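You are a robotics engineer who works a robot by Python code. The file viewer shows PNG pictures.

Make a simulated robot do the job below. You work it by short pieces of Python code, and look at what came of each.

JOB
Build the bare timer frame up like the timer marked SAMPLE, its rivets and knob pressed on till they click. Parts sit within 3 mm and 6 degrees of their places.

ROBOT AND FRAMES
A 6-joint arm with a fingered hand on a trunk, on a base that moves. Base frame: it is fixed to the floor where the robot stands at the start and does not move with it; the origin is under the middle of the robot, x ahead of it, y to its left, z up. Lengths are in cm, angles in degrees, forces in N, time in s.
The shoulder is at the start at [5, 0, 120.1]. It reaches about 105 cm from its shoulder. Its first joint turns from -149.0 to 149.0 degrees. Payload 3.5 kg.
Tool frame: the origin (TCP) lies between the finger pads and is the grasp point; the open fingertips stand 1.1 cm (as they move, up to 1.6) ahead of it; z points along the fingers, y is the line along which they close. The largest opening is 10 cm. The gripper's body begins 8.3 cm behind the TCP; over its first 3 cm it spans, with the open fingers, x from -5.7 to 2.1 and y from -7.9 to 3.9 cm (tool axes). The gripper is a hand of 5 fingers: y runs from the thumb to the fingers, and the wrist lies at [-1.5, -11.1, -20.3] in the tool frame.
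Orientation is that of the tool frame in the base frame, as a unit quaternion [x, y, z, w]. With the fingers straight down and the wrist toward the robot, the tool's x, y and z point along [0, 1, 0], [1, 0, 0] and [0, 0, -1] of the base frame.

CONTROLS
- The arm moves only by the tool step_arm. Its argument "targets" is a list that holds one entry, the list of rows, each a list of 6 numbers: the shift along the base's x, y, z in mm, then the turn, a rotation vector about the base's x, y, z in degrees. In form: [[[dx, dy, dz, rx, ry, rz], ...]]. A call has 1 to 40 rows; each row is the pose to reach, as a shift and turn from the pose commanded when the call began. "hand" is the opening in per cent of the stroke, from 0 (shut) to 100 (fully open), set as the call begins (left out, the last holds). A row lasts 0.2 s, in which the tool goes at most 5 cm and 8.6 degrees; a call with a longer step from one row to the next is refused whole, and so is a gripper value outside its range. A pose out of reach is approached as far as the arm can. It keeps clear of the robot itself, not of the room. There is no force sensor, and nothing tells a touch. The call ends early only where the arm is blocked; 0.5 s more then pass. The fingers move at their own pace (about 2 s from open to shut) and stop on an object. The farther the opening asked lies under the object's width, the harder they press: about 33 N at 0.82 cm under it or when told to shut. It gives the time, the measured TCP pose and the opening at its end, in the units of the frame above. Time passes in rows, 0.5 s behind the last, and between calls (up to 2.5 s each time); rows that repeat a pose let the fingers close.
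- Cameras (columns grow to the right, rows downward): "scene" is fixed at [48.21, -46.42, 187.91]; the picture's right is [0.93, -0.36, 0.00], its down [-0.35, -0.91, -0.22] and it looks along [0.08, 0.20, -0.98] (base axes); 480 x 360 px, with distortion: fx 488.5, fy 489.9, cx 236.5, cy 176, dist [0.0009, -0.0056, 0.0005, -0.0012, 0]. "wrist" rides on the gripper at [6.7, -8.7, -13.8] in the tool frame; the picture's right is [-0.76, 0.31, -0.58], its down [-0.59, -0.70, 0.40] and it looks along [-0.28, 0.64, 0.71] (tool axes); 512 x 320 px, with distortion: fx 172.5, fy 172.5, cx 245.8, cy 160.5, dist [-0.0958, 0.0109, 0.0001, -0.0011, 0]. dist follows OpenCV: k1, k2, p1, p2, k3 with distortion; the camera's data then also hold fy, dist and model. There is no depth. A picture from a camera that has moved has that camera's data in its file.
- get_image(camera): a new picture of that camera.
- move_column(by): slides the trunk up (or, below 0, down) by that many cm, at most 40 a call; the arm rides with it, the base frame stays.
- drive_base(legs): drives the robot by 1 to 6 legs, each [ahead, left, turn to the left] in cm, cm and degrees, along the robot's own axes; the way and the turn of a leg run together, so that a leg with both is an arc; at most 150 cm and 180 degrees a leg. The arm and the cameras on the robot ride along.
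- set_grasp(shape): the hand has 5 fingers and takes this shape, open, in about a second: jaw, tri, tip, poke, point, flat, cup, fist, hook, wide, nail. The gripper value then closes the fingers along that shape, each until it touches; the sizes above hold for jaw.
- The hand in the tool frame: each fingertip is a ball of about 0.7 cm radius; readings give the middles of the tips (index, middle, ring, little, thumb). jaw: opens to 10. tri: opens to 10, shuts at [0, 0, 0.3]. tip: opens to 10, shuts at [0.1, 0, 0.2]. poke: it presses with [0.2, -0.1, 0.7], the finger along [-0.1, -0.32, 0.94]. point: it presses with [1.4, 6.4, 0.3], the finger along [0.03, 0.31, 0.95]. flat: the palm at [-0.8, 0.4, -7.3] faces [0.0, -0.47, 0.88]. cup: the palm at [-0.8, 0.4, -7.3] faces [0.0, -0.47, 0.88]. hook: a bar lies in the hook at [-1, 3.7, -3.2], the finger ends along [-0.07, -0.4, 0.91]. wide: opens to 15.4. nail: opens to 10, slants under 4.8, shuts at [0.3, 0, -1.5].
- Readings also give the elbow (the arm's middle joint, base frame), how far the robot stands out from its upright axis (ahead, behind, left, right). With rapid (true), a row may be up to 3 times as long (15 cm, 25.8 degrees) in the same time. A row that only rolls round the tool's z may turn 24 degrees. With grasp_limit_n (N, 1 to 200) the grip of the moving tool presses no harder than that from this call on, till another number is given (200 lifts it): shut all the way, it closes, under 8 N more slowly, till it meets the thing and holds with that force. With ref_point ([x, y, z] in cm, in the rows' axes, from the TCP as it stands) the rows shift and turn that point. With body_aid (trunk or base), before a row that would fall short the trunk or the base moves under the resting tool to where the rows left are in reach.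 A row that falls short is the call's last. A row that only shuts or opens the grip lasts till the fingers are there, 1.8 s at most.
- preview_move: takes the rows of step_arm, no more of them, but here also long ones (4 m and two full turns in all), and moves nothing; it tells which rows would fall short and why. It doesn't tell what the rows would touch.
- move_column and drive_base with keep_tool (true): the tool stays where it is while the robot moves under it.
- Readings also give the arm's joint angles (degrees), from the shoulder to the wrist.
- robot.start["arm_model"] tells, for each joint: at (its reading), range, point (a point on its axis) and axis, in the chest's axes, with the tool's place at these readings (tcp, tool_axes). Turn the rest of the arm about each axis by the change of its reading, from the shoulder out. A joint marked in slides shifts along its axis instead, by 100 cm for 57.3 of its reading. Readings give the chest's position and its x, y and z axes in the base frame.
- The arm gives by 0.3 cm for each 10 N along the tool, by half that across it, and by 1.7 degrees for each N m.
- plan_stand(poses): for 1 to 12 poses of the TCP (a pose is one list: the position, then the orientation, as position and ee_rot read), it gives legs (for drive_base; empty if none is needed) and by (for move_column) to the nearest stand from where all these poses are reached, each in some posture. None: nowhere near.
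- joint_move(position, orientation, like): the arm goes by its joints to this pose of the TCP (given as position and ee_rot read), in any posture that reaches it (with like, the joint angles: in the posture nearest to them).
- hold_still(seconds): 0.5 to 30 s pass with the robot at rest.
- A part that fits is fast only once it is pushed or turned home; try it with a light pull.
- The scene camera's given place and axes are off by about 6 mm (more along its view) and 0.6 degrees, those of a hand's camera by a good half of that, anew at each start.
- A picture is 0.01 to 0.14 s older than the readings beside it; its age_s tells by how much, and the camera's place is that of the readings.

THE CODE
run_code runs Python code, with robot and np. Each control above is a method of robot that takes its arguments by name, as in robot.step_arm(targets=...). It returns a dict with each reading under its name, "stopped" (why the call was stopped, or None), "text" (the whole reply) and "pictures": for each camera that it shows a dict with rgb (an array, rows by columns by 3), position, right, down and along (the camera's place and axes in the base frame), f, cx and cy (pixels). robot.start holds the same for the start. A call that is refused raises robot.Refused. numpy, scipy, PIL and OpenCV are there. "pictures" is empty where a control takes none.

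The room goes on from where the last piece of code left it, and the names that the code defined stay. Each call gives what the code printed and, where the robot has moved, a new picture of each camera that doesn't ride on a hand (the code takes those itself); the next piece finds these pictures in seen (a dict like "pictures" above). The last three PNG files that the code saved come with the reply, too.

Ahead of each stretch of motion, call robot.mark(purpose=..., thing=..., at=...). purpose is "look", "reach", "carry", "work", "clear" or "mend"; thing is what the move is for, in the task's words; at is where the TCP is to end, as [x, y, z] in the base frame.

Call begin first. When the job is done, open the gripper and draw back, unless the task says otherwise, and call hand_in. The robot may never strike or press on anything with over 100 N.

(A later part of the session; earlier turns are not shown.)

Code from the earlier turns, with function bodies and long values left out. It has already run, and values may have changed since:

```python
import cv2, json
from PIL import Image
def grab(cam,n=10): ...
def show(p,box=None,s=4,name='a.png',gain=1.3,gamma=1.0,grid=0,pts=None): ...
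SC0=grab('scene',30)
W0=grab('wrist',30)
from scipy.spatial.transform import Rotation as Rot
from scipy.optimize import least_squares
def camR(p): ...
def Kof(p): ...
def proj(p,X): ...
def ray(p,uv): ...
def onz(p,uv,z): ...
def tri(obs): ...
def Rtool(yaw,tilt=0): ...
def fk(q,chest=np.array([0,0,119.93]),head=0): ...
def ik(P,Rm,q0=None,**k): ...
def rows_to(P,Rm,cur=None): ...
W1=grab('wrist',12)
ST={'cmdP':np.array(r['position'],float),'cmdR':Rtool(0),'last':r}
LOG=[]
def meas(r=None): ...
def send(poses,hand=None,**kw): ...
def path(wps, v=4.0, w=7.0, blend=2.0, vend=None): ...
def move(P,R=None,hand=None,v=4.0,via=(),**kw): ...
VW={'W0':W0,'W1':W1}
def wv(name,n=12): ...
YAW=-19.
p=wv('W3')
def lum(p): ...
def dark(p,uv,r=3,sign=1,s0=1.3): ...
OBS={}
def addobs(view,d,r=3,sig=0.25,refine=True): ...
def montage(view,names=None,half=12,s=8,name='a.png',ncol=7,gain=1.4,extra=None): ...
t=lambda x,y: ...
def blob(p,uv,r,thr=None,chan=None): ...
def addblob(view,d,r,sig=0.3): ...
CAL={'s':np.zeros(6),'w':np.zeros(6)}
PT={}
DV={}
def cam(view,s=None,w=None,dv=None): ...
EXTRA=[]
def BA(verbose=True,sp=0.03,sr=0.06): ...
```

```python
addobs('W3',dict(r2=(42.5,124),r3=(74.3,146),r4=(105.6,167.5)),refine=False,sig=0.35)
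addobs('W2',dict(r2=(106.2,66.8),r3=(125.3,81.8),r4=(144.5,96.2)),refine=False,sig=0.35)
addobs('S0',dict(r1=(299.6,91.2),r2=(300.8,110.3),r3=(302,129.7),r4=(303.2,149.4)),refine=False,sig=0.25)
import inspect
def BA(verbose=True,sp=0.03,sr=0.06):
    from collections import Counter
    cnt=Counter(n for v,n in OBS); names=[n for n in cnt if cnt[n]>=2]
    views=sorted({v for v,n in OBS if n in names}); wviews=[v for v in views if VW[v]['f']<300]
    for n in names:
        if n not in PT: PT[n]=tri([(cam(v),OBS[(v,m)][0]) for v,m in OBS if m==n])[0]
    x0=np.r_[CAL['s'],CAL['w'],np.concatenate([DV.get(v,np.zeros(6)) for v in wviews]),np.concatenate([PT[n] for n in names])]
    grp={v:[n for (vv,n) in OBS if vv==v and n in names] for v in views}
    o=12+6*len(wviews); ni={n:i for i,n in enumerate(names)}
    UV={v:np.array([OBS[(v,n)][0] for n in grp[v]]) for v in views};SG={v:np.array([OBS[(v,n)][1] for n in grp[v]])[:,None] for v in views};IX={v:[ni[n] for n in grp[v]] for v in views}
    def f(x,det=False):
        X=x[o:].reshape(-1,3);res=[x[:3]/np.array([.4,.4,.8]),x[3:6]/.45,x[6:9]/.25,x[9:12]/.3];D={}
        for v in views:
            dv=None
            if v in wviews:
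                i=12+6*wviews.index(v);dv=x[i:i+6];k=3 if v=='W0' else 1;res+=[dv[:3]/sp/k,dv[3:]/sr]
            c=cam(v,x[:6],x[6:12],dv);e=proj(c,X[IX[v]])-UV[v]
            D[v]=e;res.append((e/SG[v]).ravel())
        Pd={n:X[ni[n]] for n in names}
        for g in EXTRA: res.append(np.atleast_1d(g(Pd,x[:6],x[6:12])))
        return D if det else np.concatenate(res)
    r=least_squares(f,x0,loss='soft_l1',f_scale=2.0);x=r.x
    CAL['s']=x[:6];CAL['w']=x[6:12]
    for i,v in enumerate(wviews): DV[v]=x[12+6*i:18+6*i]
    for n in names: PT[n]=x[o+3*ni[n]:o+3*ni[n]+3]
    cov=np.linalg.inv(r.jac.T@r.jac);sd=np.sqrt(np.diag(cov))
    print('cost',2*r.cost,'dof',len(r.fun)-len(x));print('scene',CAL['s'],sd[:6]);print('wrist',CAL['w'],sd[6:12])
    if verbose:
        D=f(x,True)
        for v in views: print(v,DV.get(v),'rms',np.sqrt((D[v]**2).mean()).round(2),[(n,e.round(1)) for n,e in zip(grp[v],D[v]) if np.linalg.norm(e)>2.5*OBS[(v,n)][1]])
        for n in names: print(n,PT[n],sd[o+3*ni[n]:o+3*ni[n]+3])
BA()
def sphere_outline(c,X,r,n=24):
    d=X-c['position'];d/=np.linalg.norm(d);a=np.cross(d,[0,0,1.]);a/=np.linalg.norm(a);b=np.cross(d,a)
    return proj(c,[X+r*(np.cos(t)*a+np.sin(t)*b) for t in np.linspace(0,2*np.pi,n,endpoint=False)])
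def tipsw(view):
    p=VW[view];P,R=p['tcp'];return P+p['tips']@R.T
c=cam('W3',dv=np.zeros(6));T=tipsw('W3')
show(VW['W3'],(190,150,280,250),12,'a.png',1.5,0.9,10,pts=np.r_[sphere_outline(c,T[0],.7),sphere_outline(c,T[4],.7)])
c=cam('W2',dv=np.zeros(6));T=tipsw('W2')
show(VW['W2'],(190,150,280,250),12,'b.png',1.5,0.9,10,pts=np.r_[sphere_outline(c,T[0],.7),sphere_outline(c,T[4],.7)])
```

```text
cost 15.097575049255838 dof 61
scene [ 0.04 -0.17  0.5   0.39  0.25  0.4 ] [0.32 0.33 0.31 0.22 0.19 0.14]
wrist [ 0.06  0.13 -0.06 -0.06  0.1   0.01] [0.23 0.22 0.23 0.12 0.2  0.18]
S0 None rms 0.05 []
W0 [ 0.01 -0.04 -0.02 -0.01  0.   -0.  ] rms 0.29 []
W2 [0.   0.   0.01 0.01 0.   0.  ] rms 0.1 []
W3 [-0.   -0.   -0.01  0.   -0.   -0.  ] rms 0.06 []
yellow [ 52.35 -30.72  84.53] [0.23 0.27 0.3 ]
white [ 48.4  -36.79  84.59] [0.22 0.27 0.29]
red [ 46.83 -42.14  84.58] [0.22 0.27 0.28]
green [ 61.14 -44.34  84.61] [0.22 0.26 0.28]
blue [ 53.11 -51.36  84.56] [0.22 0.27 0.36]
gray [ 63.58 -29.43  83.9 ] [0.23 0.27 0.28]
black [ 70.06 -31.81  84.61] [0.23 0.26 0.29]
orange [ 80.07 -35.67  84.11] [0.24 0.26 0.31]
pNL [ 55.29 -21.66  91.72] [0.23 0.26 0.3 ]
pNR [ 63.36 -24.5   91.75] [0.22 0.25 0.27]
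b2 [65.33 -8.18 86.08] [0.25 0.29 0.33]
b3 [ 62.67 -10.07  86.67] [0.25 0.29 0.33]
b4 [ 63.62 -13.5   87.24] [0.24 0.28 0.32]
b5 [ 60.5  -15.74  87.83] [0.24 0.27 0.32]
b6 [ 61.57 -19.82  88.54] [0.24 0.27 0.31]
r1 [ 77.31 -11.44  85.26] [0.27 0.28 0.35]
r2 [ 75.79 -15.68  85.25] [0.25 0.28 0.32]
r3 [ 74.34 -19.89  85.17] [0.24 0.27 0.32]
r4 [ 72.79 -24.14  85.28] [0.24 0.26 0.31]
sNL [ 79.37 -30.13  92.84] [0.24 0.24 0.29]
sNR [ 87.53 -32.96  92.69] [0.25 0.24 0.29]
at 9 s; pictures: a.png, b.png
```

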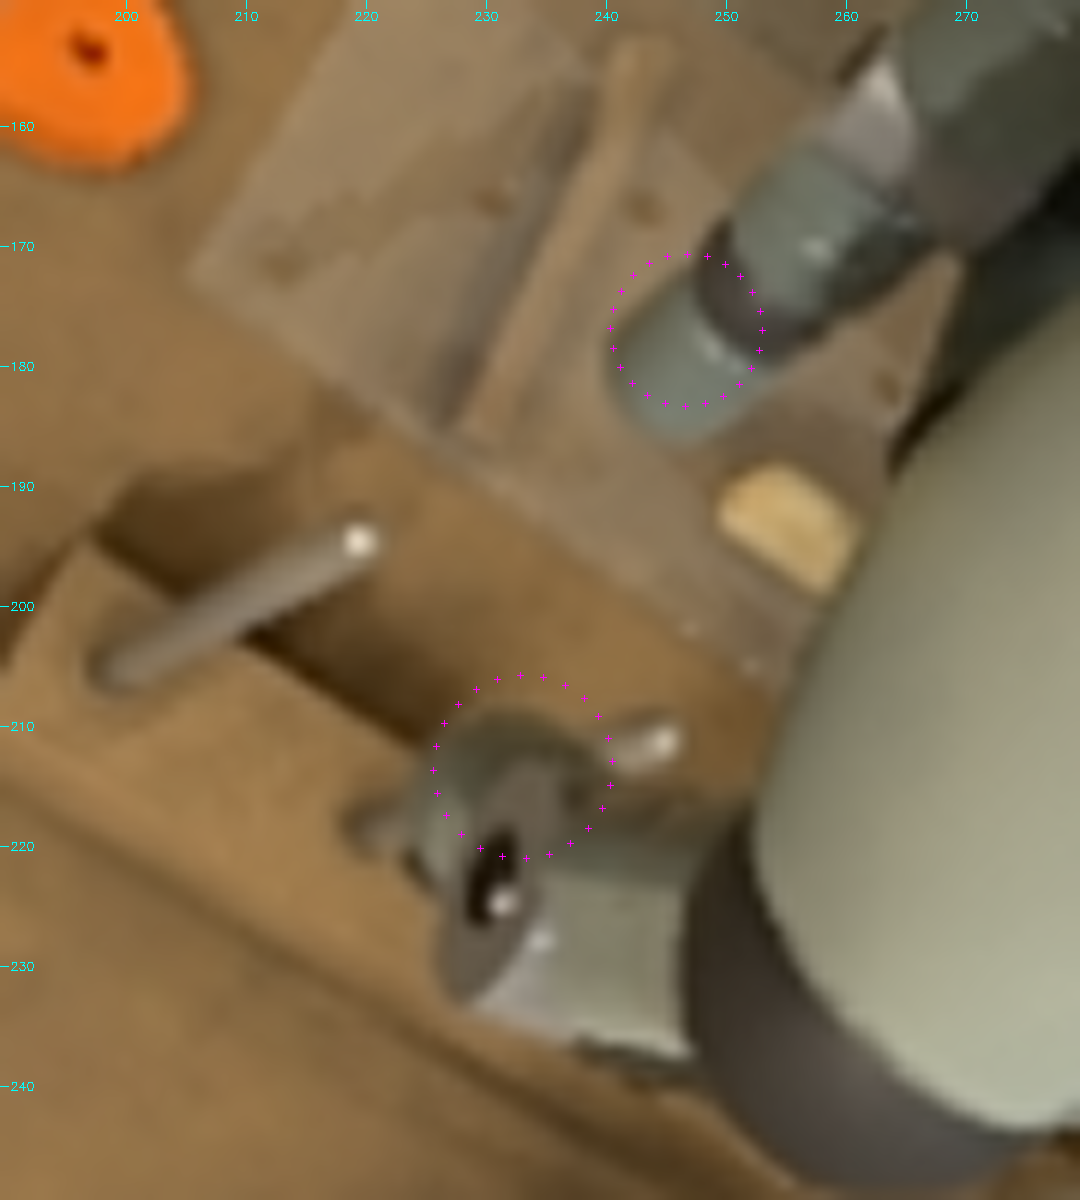

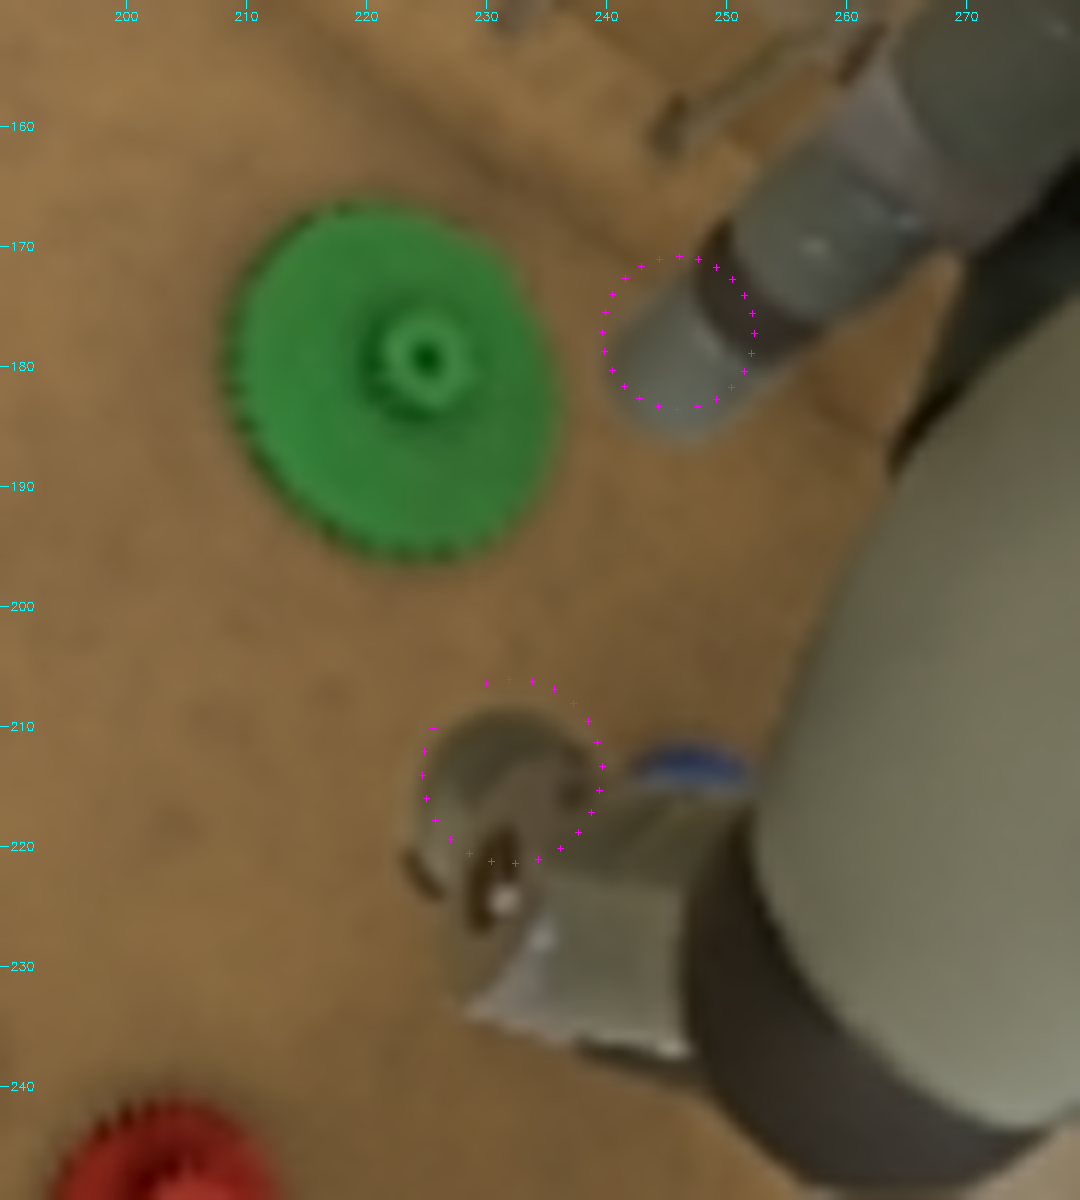

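```python
Ms=[];Cs=[]
for v in ['W0','W1','W2','W3']:
    p=VW[v];P,R=p['tcp'];Ms.append(R.T@camR(p));Cs.append(R.T@(p['position']-P))
print(np.array(Cs))
MC=Rot.from_matrix(np.array(Ms)).mean().as_matrix();CC=np.mean(Cs,0);print(MC.T,CC)
def toolcam(w=None):
    w=CAL['w'] if w is None else w
    q={k:W0[k] for k in('f','fy','cx','cy','dist')};R2=MC@Rot.from_rotvec(np.radians(w[3:])).as_matrix()
    q.update(position=CC+MC@w[:3],right=R2[:,0],down=R2[:,1],along=R2[:,2]);return q
W0['tips']=np.array(robot.start['fingertips']);W1['tips']=np.array([[-0.01, 5.52, -0.07], [-0.87, -1.13, -2.9], [-2.39, -1.47, -3.64], [-3.52, -1.38, -4.21], [0.02, -5.8, 0.31]])
tc=toolcam()
def ol(v,ids): return np.vstack([sphere_outline(tc,VW[v]['tips'][i],.7) for i in ids])
a=show(W0,(240,135,300,185),14,'a.png',2.2,0.8,10,pts=ol('W0',[0,1,2]))
b=show(W1,(240,135,300,185),14,'a.png',1.8,0.8,10,pts=ol('W1',[0]))
c=show(W0,(195,235,255,285),14,'a.png',2.2,0.8,10,pts=ol('W0',[4]))
d=show(W1,(195,235,255,285),14,'a.png',1.8,0.8,10,pts=ol('W1',[4]))
Image.fromarray(np.vstack([np.hstack([a,b]),np.hstack([c,d])])).save('a.png')
for v,ids in [('W0',[0,1,2,4]),('W1',[0,4]),('W2',[0,4])]: print(v,proj(tc,VW[v]['tips'][ids]))
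```

```text
[[  6.77  -8.65 -13.79]
 [  6.83  -8.69 -13.92]
 [  6.63  -8.56 -13.87]
 [  6.75  -8.63 -13.84]]
[[-0.76  0.31 -0.58]
 [-0.59 -0.7   0.4 ]
 [-0.28  0.64  0.71]] [  6.74  -8.63 -13.86]
W0 [[253.61 152.45]
 [261.78 160.48]
 [273.82 167.99]
 [218.22 250.72]]
W1 [[257.4  155.28]
 [218.22 250.72]]
W2 [[246.76 177.31]
 [233.16 213.67]]
at 9 s; pictures: a.png
```

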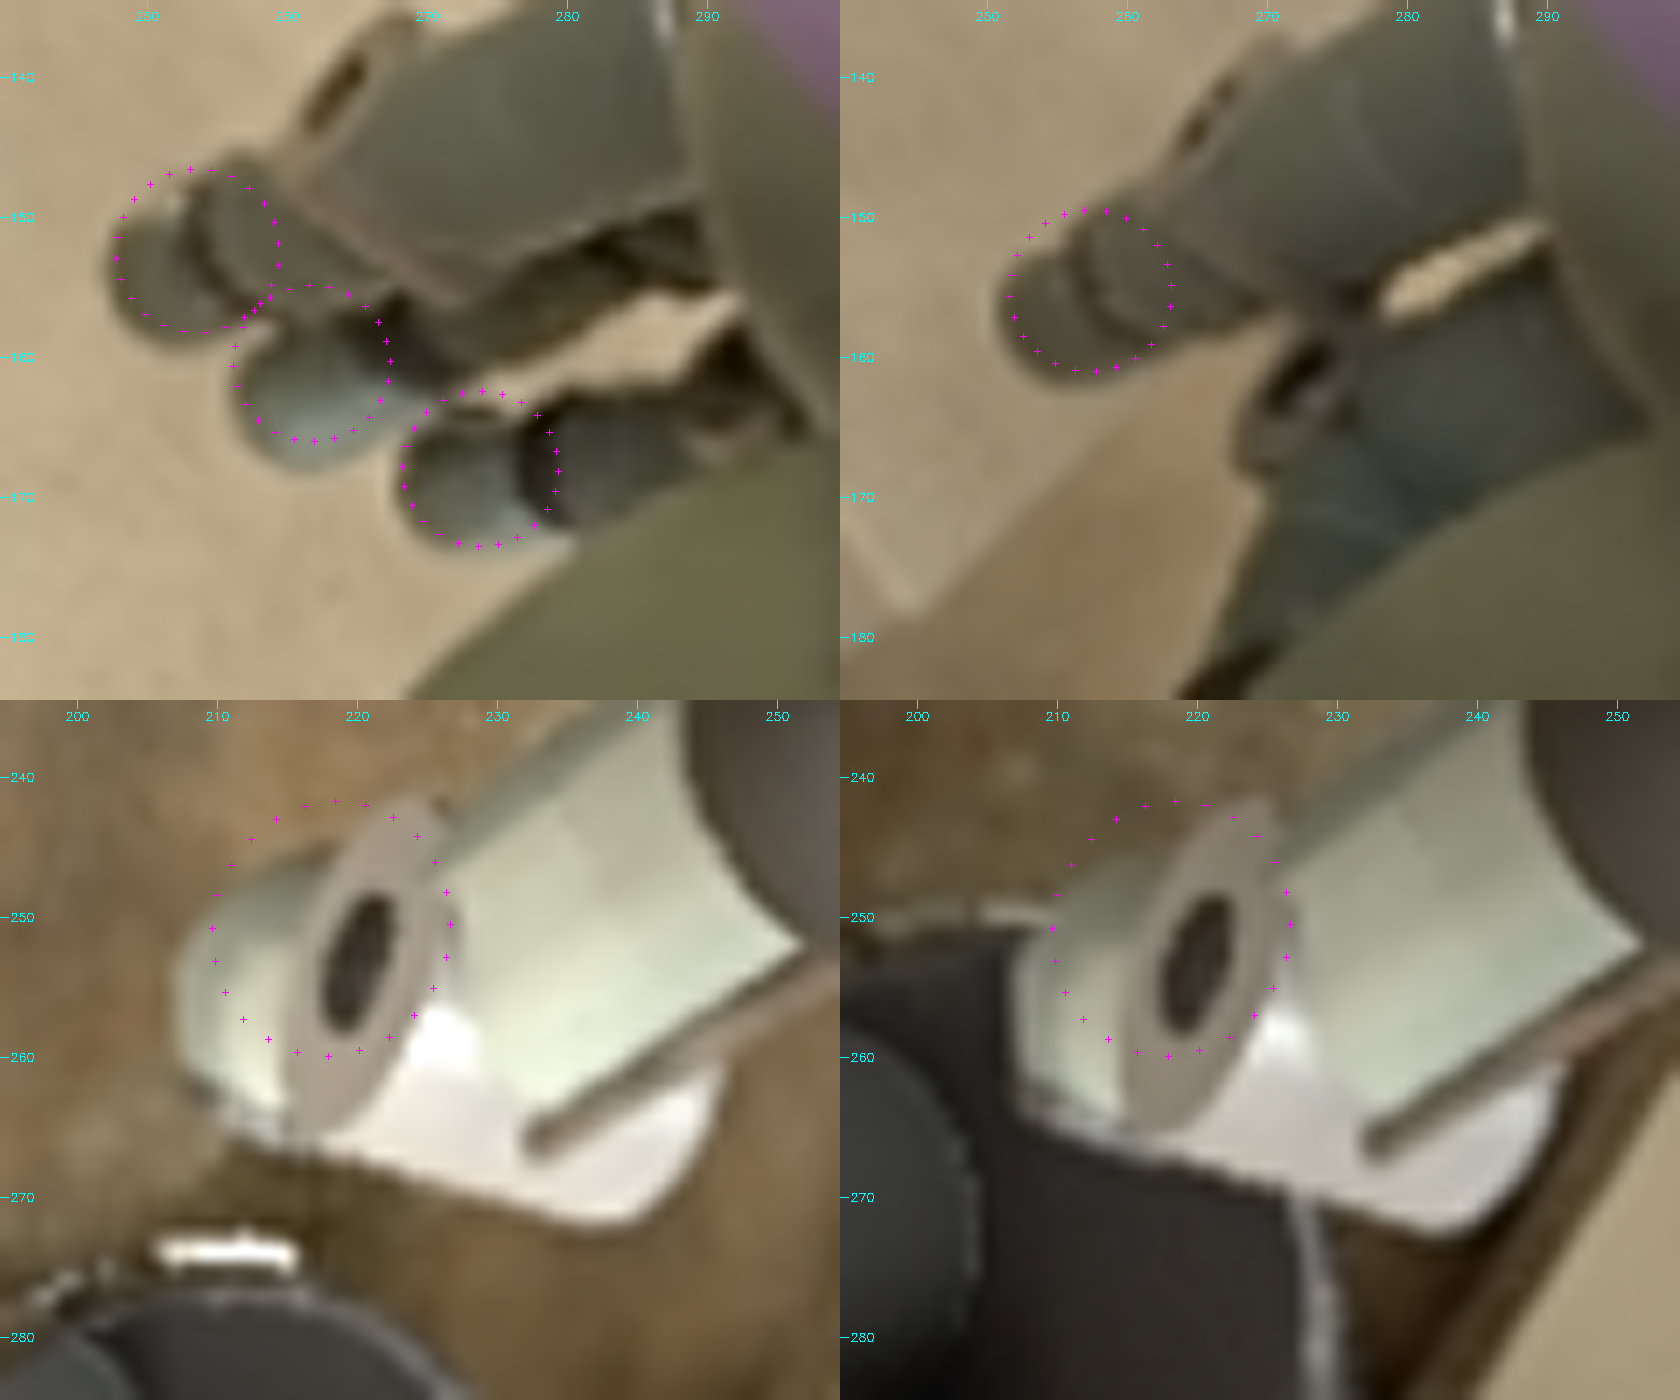

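```python
TIPOBS=[(W0['tips'][0],(252.3,154.0)),(W0['tips'][1],(261.3,163)),(W0['tips'][2],(273,169.2)),(W1['tips'][0],(256,157)),(W0['tips'][4],(215.6,254.6)),(VW['W2']['tips'][0],(245.8,180.5)),(VW['W2']['tips'][4],(231.7,216.5))]
def tipres(Pd,s,w):
    return ((proj(toolcam(w),[a for a,b in TIPOBS])-np.array([b for a,b in TIPOBS]))/0.8).ravel()
def flat(Pd,s,w):
    out=[]
    for g,sg in [(['yellow','white','red','green','blue','black'],0.03),(['pNL','pNR','pFL','pFR'],0.02),(['r1','r2','r3','r4'],0.05),(['sNL','sNR','sFL','sFR'],0.05)]:
        z=np.array([Pd[n][2] for n in g if n in Pd]); out+=list((z-z.mean())/sg)
    return np.array(out)
EXTRA[:]=[tipres,flat]
addobs('W3',dict(p1t=(219.3,194.6),p1b=(199.3,205),p2t=(244.8,211.3)),refine=False,sig=0.3)
addobs('S0',dict(p1t=(324.3,202.8),p2t=(326,222.8)),refine=False,sig=0.3)
show(VW['W2'],(195,100,275,175),14,'a.png',1.5,0.9,10)
show(VW['S0'],(310,195,345,255),20,'b.png',1.7,0.9,5)
BA(); print(tipres(None,None,CAL['w']).reshape(-1,2)*.8)
```

```text
cost 23.711285511689855 dof 91
scene [ 0.16 -0.16  0.52  0.4   0.36  0.42] [0.3  0.31 0.24 0.19 0.17 0.13]
wrist [ 0.2  -0.11  0.11 -0.07  0.14  0.03] [0.07 0.06 0.12 0.12 0.17 0.15]
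S0 None rms 0.06 []
W0 [ 0.01 -0.07 -0.03 -0.01  0.   -0.01] rms 0.28 []
W2 [ 0.    0.01  0.01  0.01 -0.    0.  ] rms 0.1 []
W3 [-0.   -0.   -0.    0.   -0.01 -0.  ] rms 0.09 []
yellow [ 52.64 -30.84  84.67] [0.07 0.1  0.13]
white [ 48.69 -36.91  84.67] [0.07 0.1  0.13]
red [ 47.13 -42.25  84.67] [0.07 0.11 0.12]
green [ 61.43 -44.46  84.67] [0.07 0.1  0.12]
blue [ 53.39 -51.46  84.67] [0.08 0.11 0.13]
gray [ 63.88 -29.55  83.96] [0.07 0.09 0.16]
black [ 70.35 -31.94  84.67] [0.07 0.09 0.13]
orange [ 80.36 -35.81  84.17] [0.11 0.1  0.2 ]
pNL [ 55.58 -21.8   91.8 ] [0.07 0.09 0.14]
pNR [ 63.66 -24.62  91.8 ] [0.07 0.08 0.14]
b2 [65.64 -8.32 86.13] [0.11 0.14 0.23]
b3 [ 62.98 -10.21  86.72] [0.1  0.13 0.23]
b4 [ 63.93 -13.63  87.3 ] [0.1  0.12 0.22]
b5 [ 60.81 -15.87  87.88] [0.1  0.12 0.22]
b6 [ 61.87 -19.95  88.6 ] [0.09 0.1  0.21]
r1 [ 77.63 -11.58  85.3 ] [0.12 0.13 0.19]
r2 [ 76.09 -15.81  85.3 ] [0.11 0.11 0.18]
r3 [ 74.61 -20.05  85.29] [0.1  0.1  0.18]
r4 [ 73.1  -24.27  85.3 ] [0.09 0.1  0.18]
sNL [ 79.68 -30.26  92.85] [0.11 0.09 0.15]
sNR [ 87.77 -33.1   92.82] [0.13 0.1  0.15]
p1t [ 71.06 -37.33  92.13] [0.08 0.1  0.17]
p2t [ 69.71 -41.1   92.26] [0.07 0.1  0.15]
[[ 0.17  0.32]
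 [-0.56 -0.67]
 [-0.11  0.68]
 [ 0.29  0.15]
 [ 0.66 -0.15]
 [-0.33 -0.93]
 [-0.17  0.17]]
at 9 s; pictures: a.png, b.png
```

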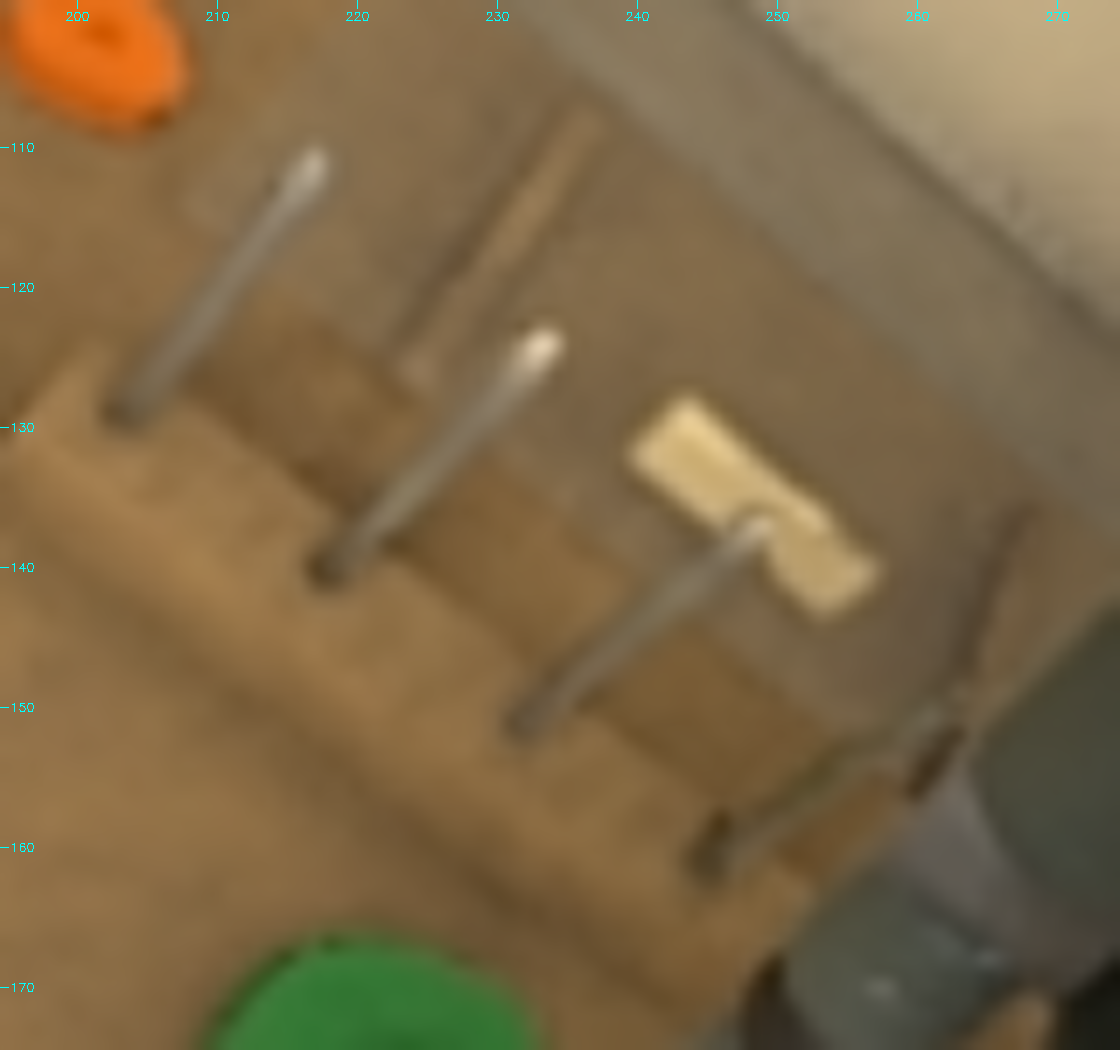

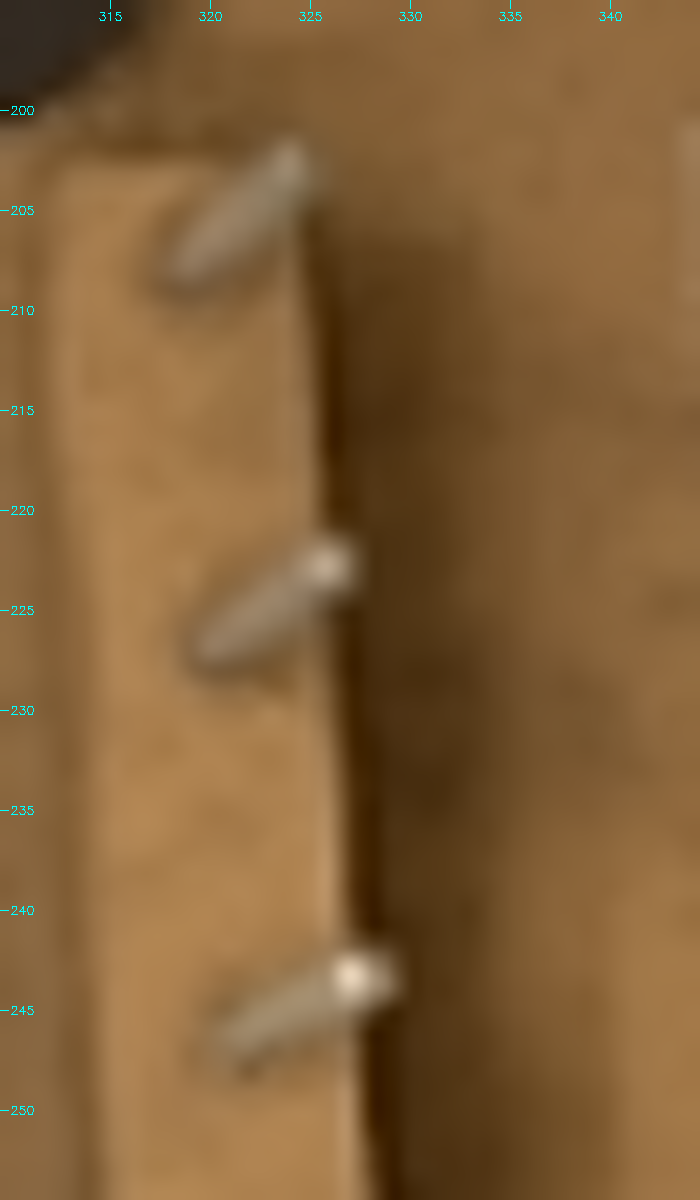

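```python
addobs('W2',dict(p1t=(217,111.3),p2t=(233.2,124.1),p3t=(248.8,137.2),p1b=(203.5,128.8),p2b=(218.2,139.8),p3b=(232,151),p4b=(245.3,161)),refine=False,sig=0.35)
addobs('S0',dict(p3t=(327.5,243.4),p1b=(318.8,207.8),p2b=(320,226.8),p3b=(321.3,246.1)),refine=False,sig=0.35)
addobs('W3',dict(p2b=(220.3,218.2)),refine=False,sig=0.4)
# tray and frame corners, sample
addobs('S0',dict(tc1=(207.6,327.6),fc1=(220,173.8),fc2=(268.6,172.5),sc1=(336,170),sp1=(357.7,68.5),sp2=(367.2,78.8),sp4=(370.4,104),sp5=(361,119.5),knobS=(376.6,133.3),knob=(301.2,72.2)),refine=False,sig=0.5)
addobs('W0',dict(tc1=(199.3,144),fc1=(136,42.3)),refine=False,sig=0.6)
addobs('W2',dict(tc1=t(737,877),fc1=(87.6,183.2),fc2=(136.3,138),sc1=t(544,294)),refine=False,sig=0.6)
addobs('W3',dict(fc2=(93.5,244.3),sc1=t(500,464),sp1=t(235,30),sp2=(104,18.6),sp4=(139,45.5),sp5=(147,66.2),knobS=(180.8,70.8)),refine=False,sig=0.5)
addobs('W2',dict(knob=t(211,113)),refine=False,sig=0.8)
BA()
d=PT['pNR']-PT['pNL'];print(np.degrees(np.arctan2(d[1],d[0])),np.linalg.norm(d))
S=cam('S0');F=onz(S,[OBS[('S0',n)][0] for n in ['pFL','pFR','pNL','pNR']],PT['pNL'][2]);print(F)
d=F[0]+F[1]-F[2]-F[3];print(np.degrees(np.arctan2(d[1],d[0]))-90,np.linalg.norm(d)/2)
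```

```text
cost 35.9502495302275 dof 121
scene [ 0.17 -0.19  0.47  0.39  0.36  0.44] [0.3  0.3  0.23 0.18 0.17 0.12]
wrist [ 0.2  -0.11  0.12 -0.08  0.13  0.05] [0.06 0.06 0.12 0.11 0.16 0.14]
S0 None rms 0.13 []
W0 [ 0.03 -0.07 -0.03 -0.02  0.   -0.01] rms 0.3 []
W2 [-0.    0.01  0.01  0.02 -0.   -0.01] rms 0.17 []
W3 [-0.   -0.   -0.   -0.   -0.01  0.01] rms 0.1 []
yellow [ 52.64 -30.84  84.65] [0.07 0.1  0.12]
white [ 48.69 -36.91  84.65] [0.07 0.1  0.12]
red [ 47.12 -42.25  84.65] [0.07 0.11 0.12]
green [ 61.43 -44.47  84.65] [0.07 0.1  0.12]
blue [ 53.39 -51.47  84.65] [0.08 0.11 0.12]
gray [ 63.89 -29.55  83.95] [0.07 0.09 0.15]
black [ 70.37 -31.94  84.65] [0.07 0.09 0.12]
orange [ 80.39 -35.82  84.13] [0.11 0.1  0.19]
pNL [ 55.59 -21.79  91.8 ] [0.07 0.09 0.14]
pNR [ 63.67 -24.63  91.8 ] [0.07 0.08 0.14]
b2 [65.66 -8.32 86.14] [0.11 0.13 0.22]
b3 [ 63.   -10.21  86.72] [0.1  0.13 0.22]
b4 [ 63.94 -13.63  87.3 ] [0.1  0.12 0.21]
b5 [ 60.82 -15.87  87.88] [0.1  0.12 0.22]
b6 [ 61.88 -19.95  88.59] [0.09 0.1  0.2 ]
r1 [ 77.65 -11.58  85.3 ] [0.12 0.12 0.18]
r2 [ 76.11 -15.81  85.3 ] [0.1  0.11 0.18]
r3 [ 74.62 -20.05  85.29] [0.1  0.1  0.18]
r4 [ 73.11 -24.28  85.3 ] [0.09 0.09 0.17]
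sNL [ 79.71 -30.26  92.83] [0.11 0.09 0.15]
sNR [ 87.8  -33.11  92.8 ] [0.12 0.1  0.15]
p1t [ 71.07 -37.33  92.13] [0.08 0.09 0.14]
p1b [ 71.1  -37.31  85.72] [0.09 0.1  0.18]
p2t [ 69.72 -41.09  92.27] [0.07 0.1  0.14]
p3t [ 68.4  -44.9   92.22] [0.1  0.1  0.17]
p2b [ 69.76 -41.05  85.76] [0.09 0.11 0.18]
p3b [ 68.35 -44.84  85.77] [0.11 0.11 0.21]
tc1 [ 40.62 -51.57  83.26] [0.11 0.14 0.23]
fc1 [ 54.39 -22.39  83.78] [0.11 0.13 0.27]
fc2 [ 64.28 -26.06  84.03] [0.08 0.1  0.26]
sc1 [ 78.18 -30.92  84.39] [0.17 0.11 0.3 ]
sp1 [ 88.87 -13.98  92.9 ] [0.2  0.15 0.22]
sp2 [ 89.7  -16.74  92.96] [0.2  0.13 0.21]
sp4 [ 87.98 -22.08  92.95] [0.2  0.12 0.22]
sp5 [ 84.73 -24.37  93.06] [0.19 0.11 0.23]
knobS [ 86.15 -28.32  93.84] [0.18 0.1  0.21]
knob [79.92 -7.3  84.81] [0.21 0.21 0.36]
-19.309828513646952 8.562584025456863
[[ 62.59  -1.97  91.8 ]
 [ 70.67  -4.86  91.8 ]
 [ 55.6  -21.77  91.8 ]
 [ 63.65 -24.61  91.8 ]]
-19.5045328799916 20.983086121368657
at 9 s; pictures: none, as the robot has not moved
```

```python
YAW=-19.5
U=np.array([np.cos(np.radians(YAW)),np.sin(np.radians(YAW)),0]);V=np.array([-U[1],U[0],0]);Z=np.array([0,0,1.])
# re-anchor the commanded pose on the readings
ST['cmdP']=ST['cmdP']+np.array([0.08,-0.02,0.07]); ST['cmdR']=Rot.from_rotvec(np.radians([-0.07,0.09,-0.12])).as_matrix()@ST['cmdR']
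R0=Rtool(YAW)
g=np.array([71.08,-37.32,91.45])-0.04*V
robot.mark(purpose='reach',thing='first axle pin',at=list(g))
move(g,R0,via=[g+3*Z],v=2.0,hand=20)
p=wv('W4'); print(p['tips'])
c=cam('W4');T=tipsw('W4')
show(p,(190,150,280,250),12,'a.png',1.5,0.9,10,pts=np.r_[sphere_outline(c,T[0],.7),sphere_outline(c,T[4],.7),proj(c,[PT['p1t'],PT['p1b']])])
```

```text
t 11.3 pos [ 71.12 -37.13  91.41] err [ 0.05  0.23 -0.04] rot [-0.07  0.09  0.38] w 2.53 stopped None
[[ 0.02  1.72  0.29]
 [-0.86 -1.24 -3.19]
 [-2.41 -1.72 -4.03]
 [-3.26 -1.57 -4.82]
 [ 0.01 -1.79  0.32]]
at 11 s; pictures: scene, a.png
```

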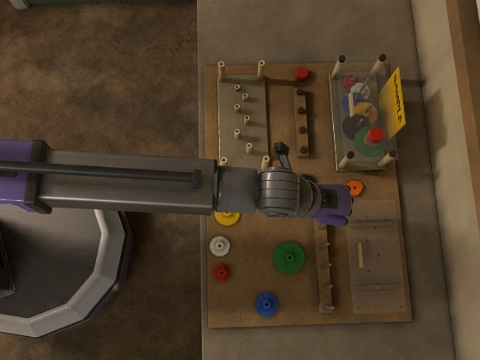

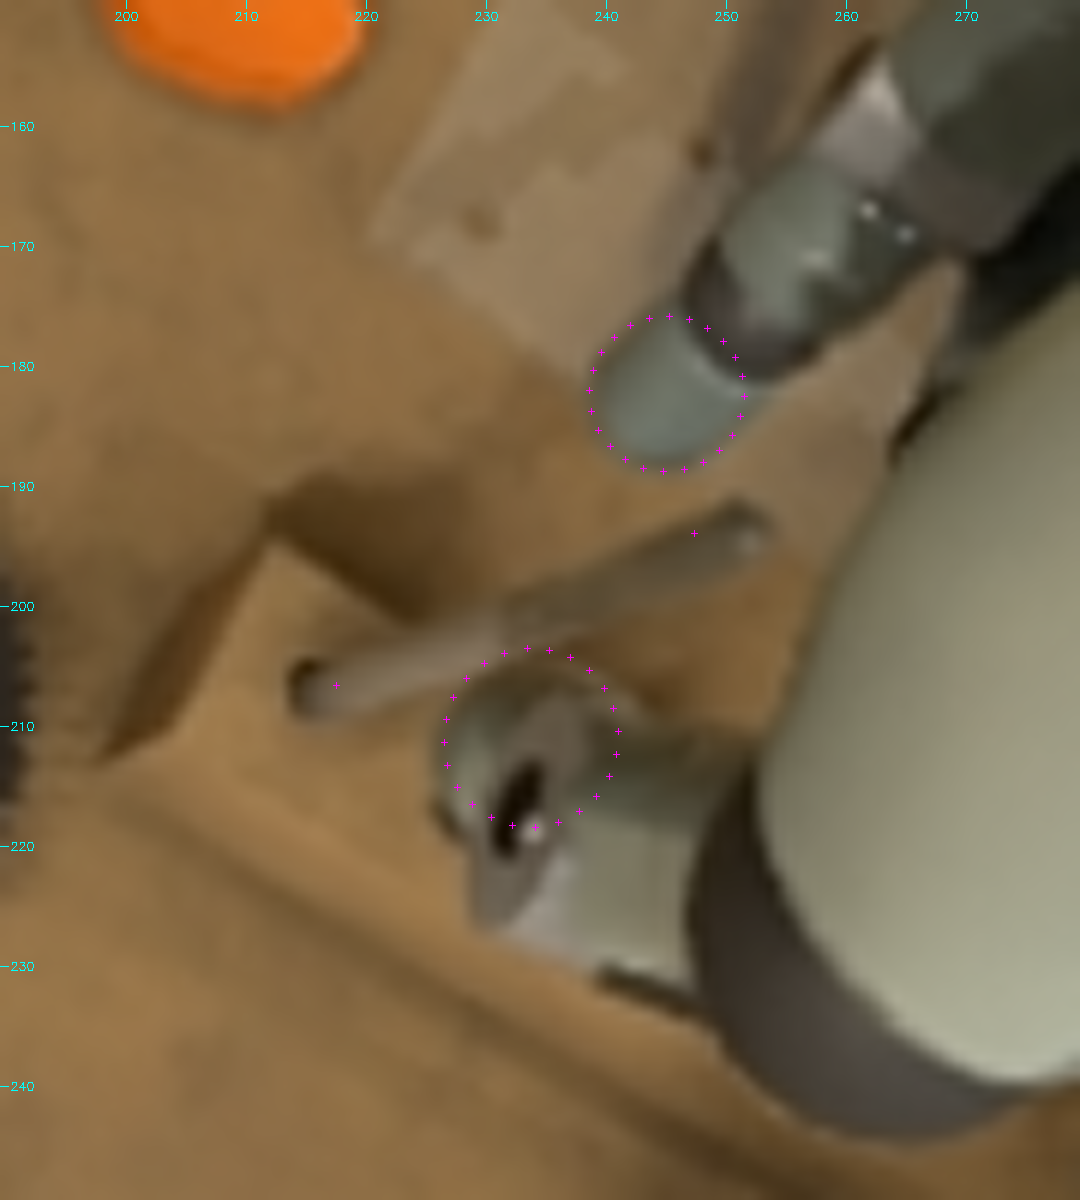

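```python
def auto(view,names,r=None,sig=0.25,maxd=2.0):
    c=cam(view)
    for n in names:
        uv=proj(c,PT[n])[0]
        if not(4<uv[0]<507 and 4<uv[1]<315): continue
        rr=r or int(np.clip(round(172*0.45/np.linalg.norm(PT[n]-c['position'])),2,5))
        try: q=dark(VW[view],uv,rr,s0=rr/2.3)
        except Exception as e: continue
        if np.linalg.norm(q-uv)<maxd: OBS[(view,n)]=(q,sig)
        print(n,uv,q-uv,end=' | ')
    print()
auto('W4',['green','gray','black','orange'])
c=cam('W4')
show(VW['W4'],None,3,'a.png',1.3,0.9,0,pts=proj(c,list(PT.values())))
show(VW['W3'],(190,180,260,230),16,'b.png',1.6,0.9,5)
```

```text
green [255.6  291.99] [-0.57  1.22] | gray [130.41 265.51] [-2.45  1.45] | black [171.1  205.13] [-1.88  0.56] | orange [211.56 147.5 ] [-1.5  -0.53] |
at 11 s; pictures: a.png, b.png
```

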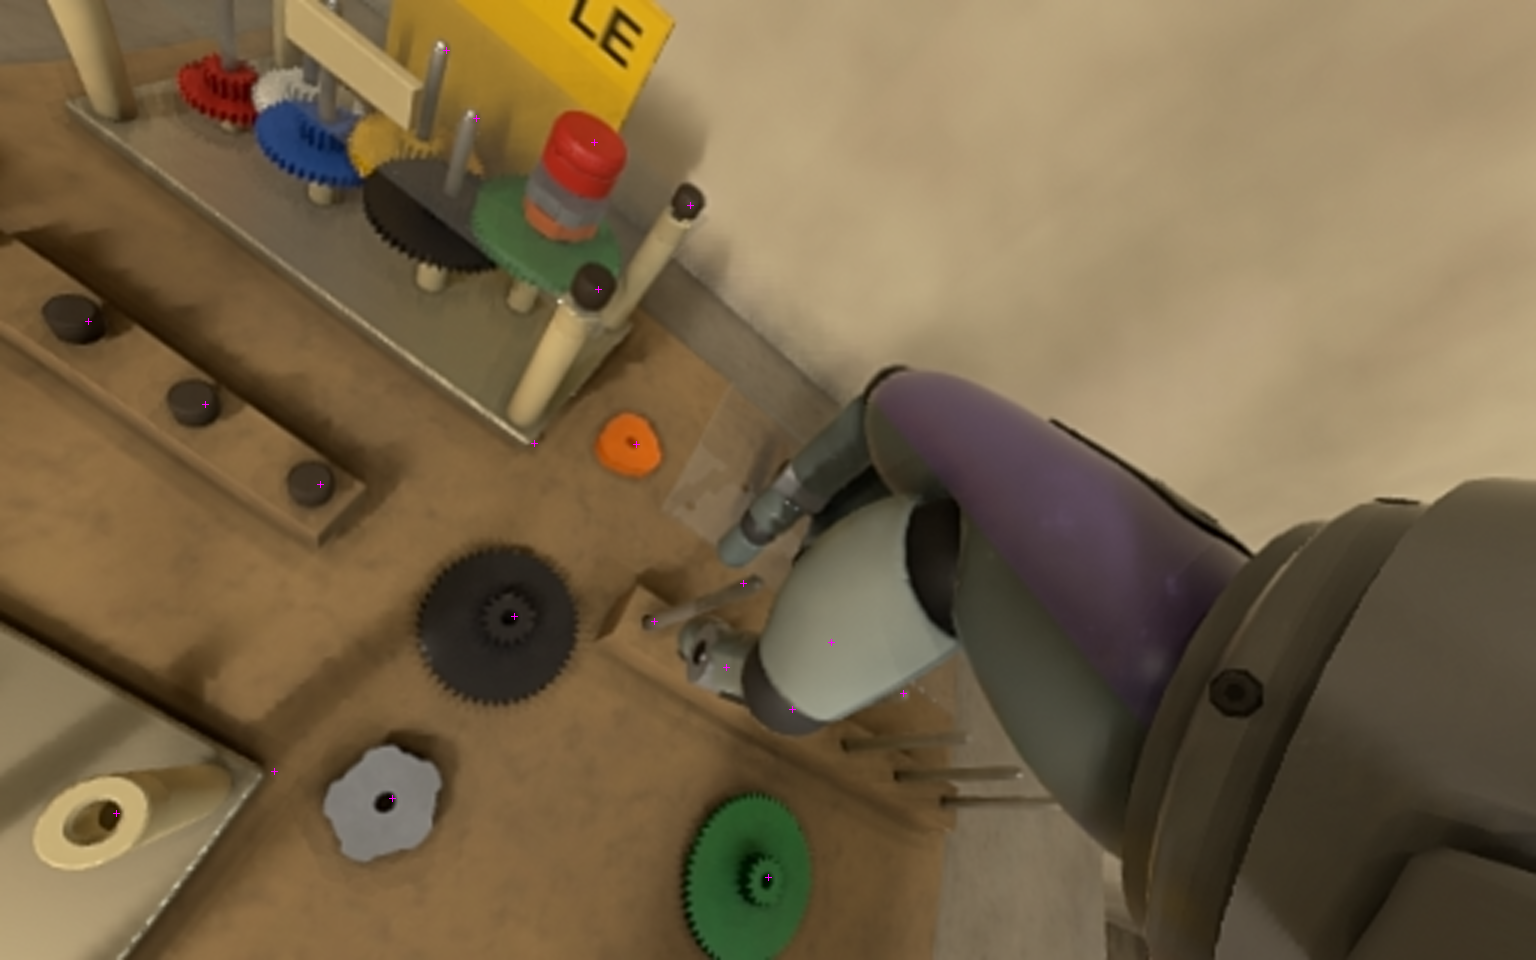

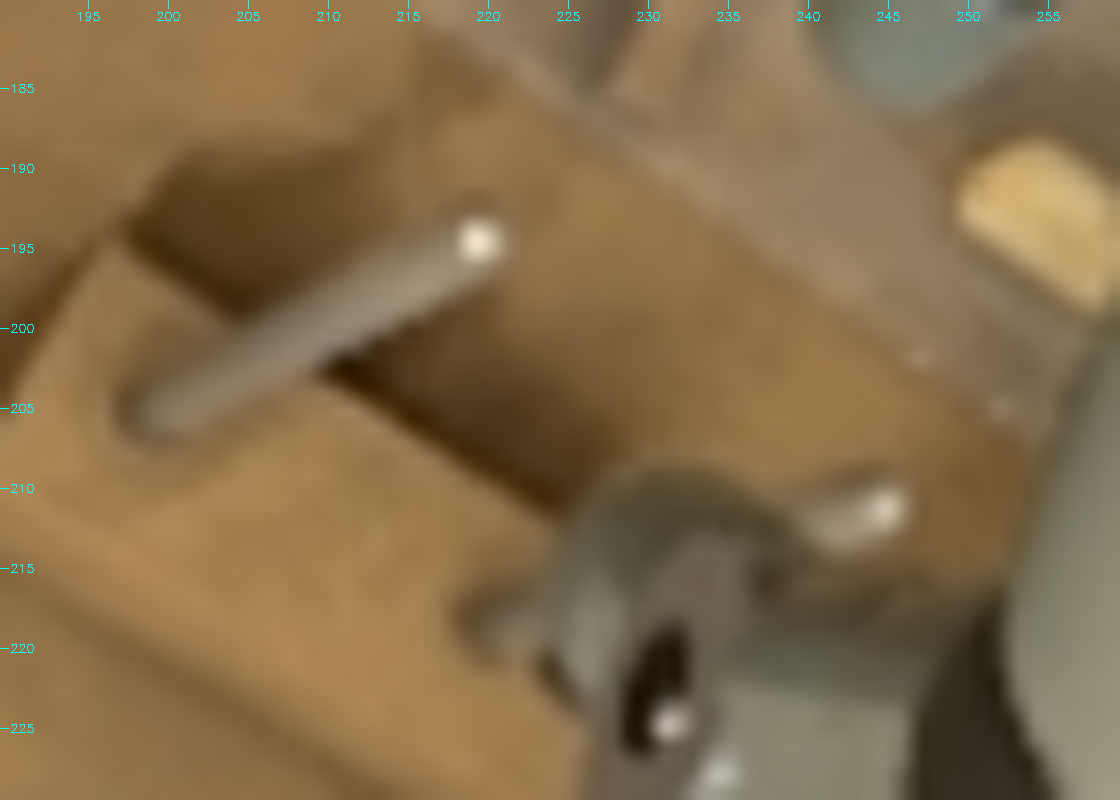

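```python
auto('W4',['green','gray','black','orange'],maxd=4)
addobs('W4',dict(pNR=t(91,823),r2=t(73,319),r3=t(193,403),r4=t(310,484),sNL=t(593,286),sNR=t(687,201),sp4=t(440,47),sp5=t(471,116),fc2=t(266,772),sc1=t(530,443),knobS=t(589,143)),refine=False,sig=0.5)
def pnp(view,verbose=True,sp=0.3,sr=0.5):
    ns=[n for v,n in OBS if v==view and n in PT];X=np.array([PT[n] for n in ns]);uv=np.array([OBS[(view,n)][0] for n in ns]);sg=np.array([OBS[(view,n)][1] for n in ns])[:,None]
    def f(d): return np.r_[((proj(cam(view,dv=d),X)-uv)/sg).ravel(),d[:3]/sp,d[3:]/sr]
    r=least_squares(f,np.zeros(6),loss='soft_l1',f_scale=2);DV[view]=r.x
    sd=np.sqrt(np.diag(np.linalg.inv(r.jac.T@r.jac)))
    print(view,'dv',r.x,'sd',sd,'rms',np.sqrt(((proj(cam(view),X)-uv)**2).mean()).round(2))
    if verbose: print({n:tuple(e.round(1).tolist()) for n,e in zip(ns,proj(cam(view),X)-uv)})
    return r.x
pnp('W4'); montage('W4',name='a.png',half=20,s=5)
print(proj(cam('W4'),[PT['p1t'],PT['p1b']]))
for v in ['W2','W3','W4']:
    p=VW[v];Rr=camR(p)@MC.T;print(v,p['position']-Rr@CC,p['tcp'][0],np.degrees(Rot.from_matrix(Rr@p['tcp'][1].T).as_rotvec()))
for c,R,r in LOG: print(r['joint angles'],r['chest position'],r['chest axes'],r['robot x, y, heading'])
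```

```text
green [255.6  291.99] [-0.57  1.22] | gray [130.41 265.51] [-2.45  1.45] | black [171.1  205.13] [-1.88  0.56] | orange [211.56 147.5 ] [-1.5  -0.53] | 
W4 dv [ 0.11 -0.2  -0.11 -0.1  -0.15 -0.1 ] sd [0.02 0.02 0.03 0.13 0.15 0.06] rms 0.55
{'green': (-0.1, 0.1), 'black': (-0.0, 0.0), 'orange': (0.3, 0.4), 'gray': (-0.2, 0.1), 'pNR': (1.0, -0.4), 'r2': (0.6, -0.1), 'r3': (0.4, 0.0), 'r4': (0.2, -0.0), 'sNL': (-0.3, 0.0), 'sNR': (-0.4, 0.4), 'sp4': (-0.4, -0.5), 'sp5': (-0.6, -0.9), 'fc2': (-0.7, 1.2), 'sc1': (-0.5, -0.3), 'knobS': (0.1, -1.6)}
[[246.37 194.24]
 [216.34 207.08]]
W2 [ 52.11 -38.14 101.09] [ 52.08 -38.03 101.1 ] [0.12 0.03 0.  ]
W3 [ 69.88 -37.63  96.56] [ 69.91 -37.61  96.57] [-0.06  0.08 -0.07]
W4 [ 70.99 -37.    91.52] [ 71.12 -37.13  91.41] [0.04 0.07 0.02]
[32.2, 91.6, 0.0, 3.5, 9.4, -55.8, -15.9] [-9.8, -6.98, 119.97] [[1.0, 0.0, -0.0005], [0.0, 1.0, 0.0001], [0.0005, -0.0001, 1.0]] [-9.72, -6.78, -0.1]
[24.1, 87.5, 0.0, 12.4, 3.8, -50.8, -6.4] [-9.75, -6.98, 119.97] [[1.0, 0.0, -0.0009], [0.0, 1.0, 0.0], [0.0009, 0.0, 1.0]] [-9.72, -6.77, -0.1]
[23.3, 83.4, 0.0, 13.2, 3.4, -46.6, -5.7] [-9.64, -6.96, 120.03] [[1.0, -0.0001, -0.001], [0.0001, 1.0, 0.0], [0.001, 0.0, 1.0]] [-9.72, -6.78, -0.1]
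at 11 s; pictures: a.png
```

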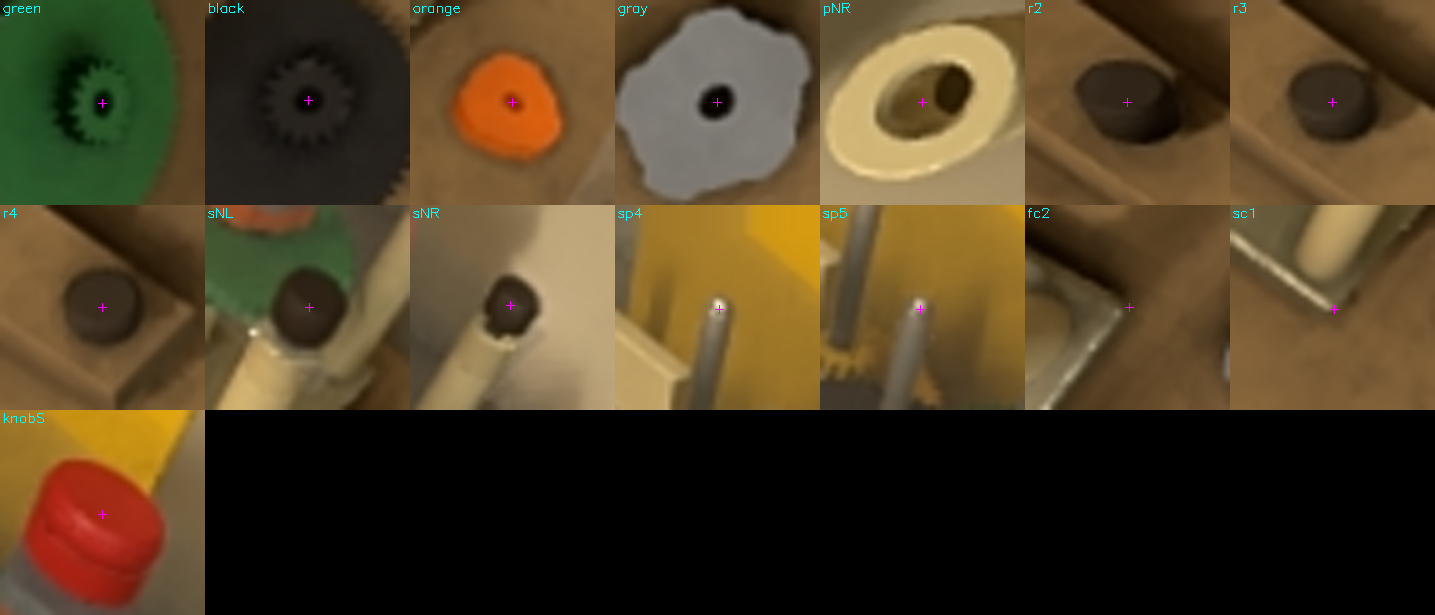

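```python
S1=grab('scene',15)
a=show(SC0,(305,195,350,320),8,'a.png',1.7,0.9,10);b=show(S1,(305,195,350,320),8,'a.png',1.7,0.9,10)
Image.fromarray(np.hstack([a,b])).save('a.png')
p=grab('wrist',30)
c=cam('W4');ax=[PT['p1b']+np.array([0,0,h]) for h in np.arange(0,8.1,1)]
show(p,(205,180,265,220),24,'b.png',1.8,0.9,5,pts=proj(c,ax))
print(p['position'],VW['W4']['position'])
```

```text
[ 65.08 -27.8  105.39] [ 65.08 -27.8  105.39]
at 11 s; pictures: a.png, b.png
```

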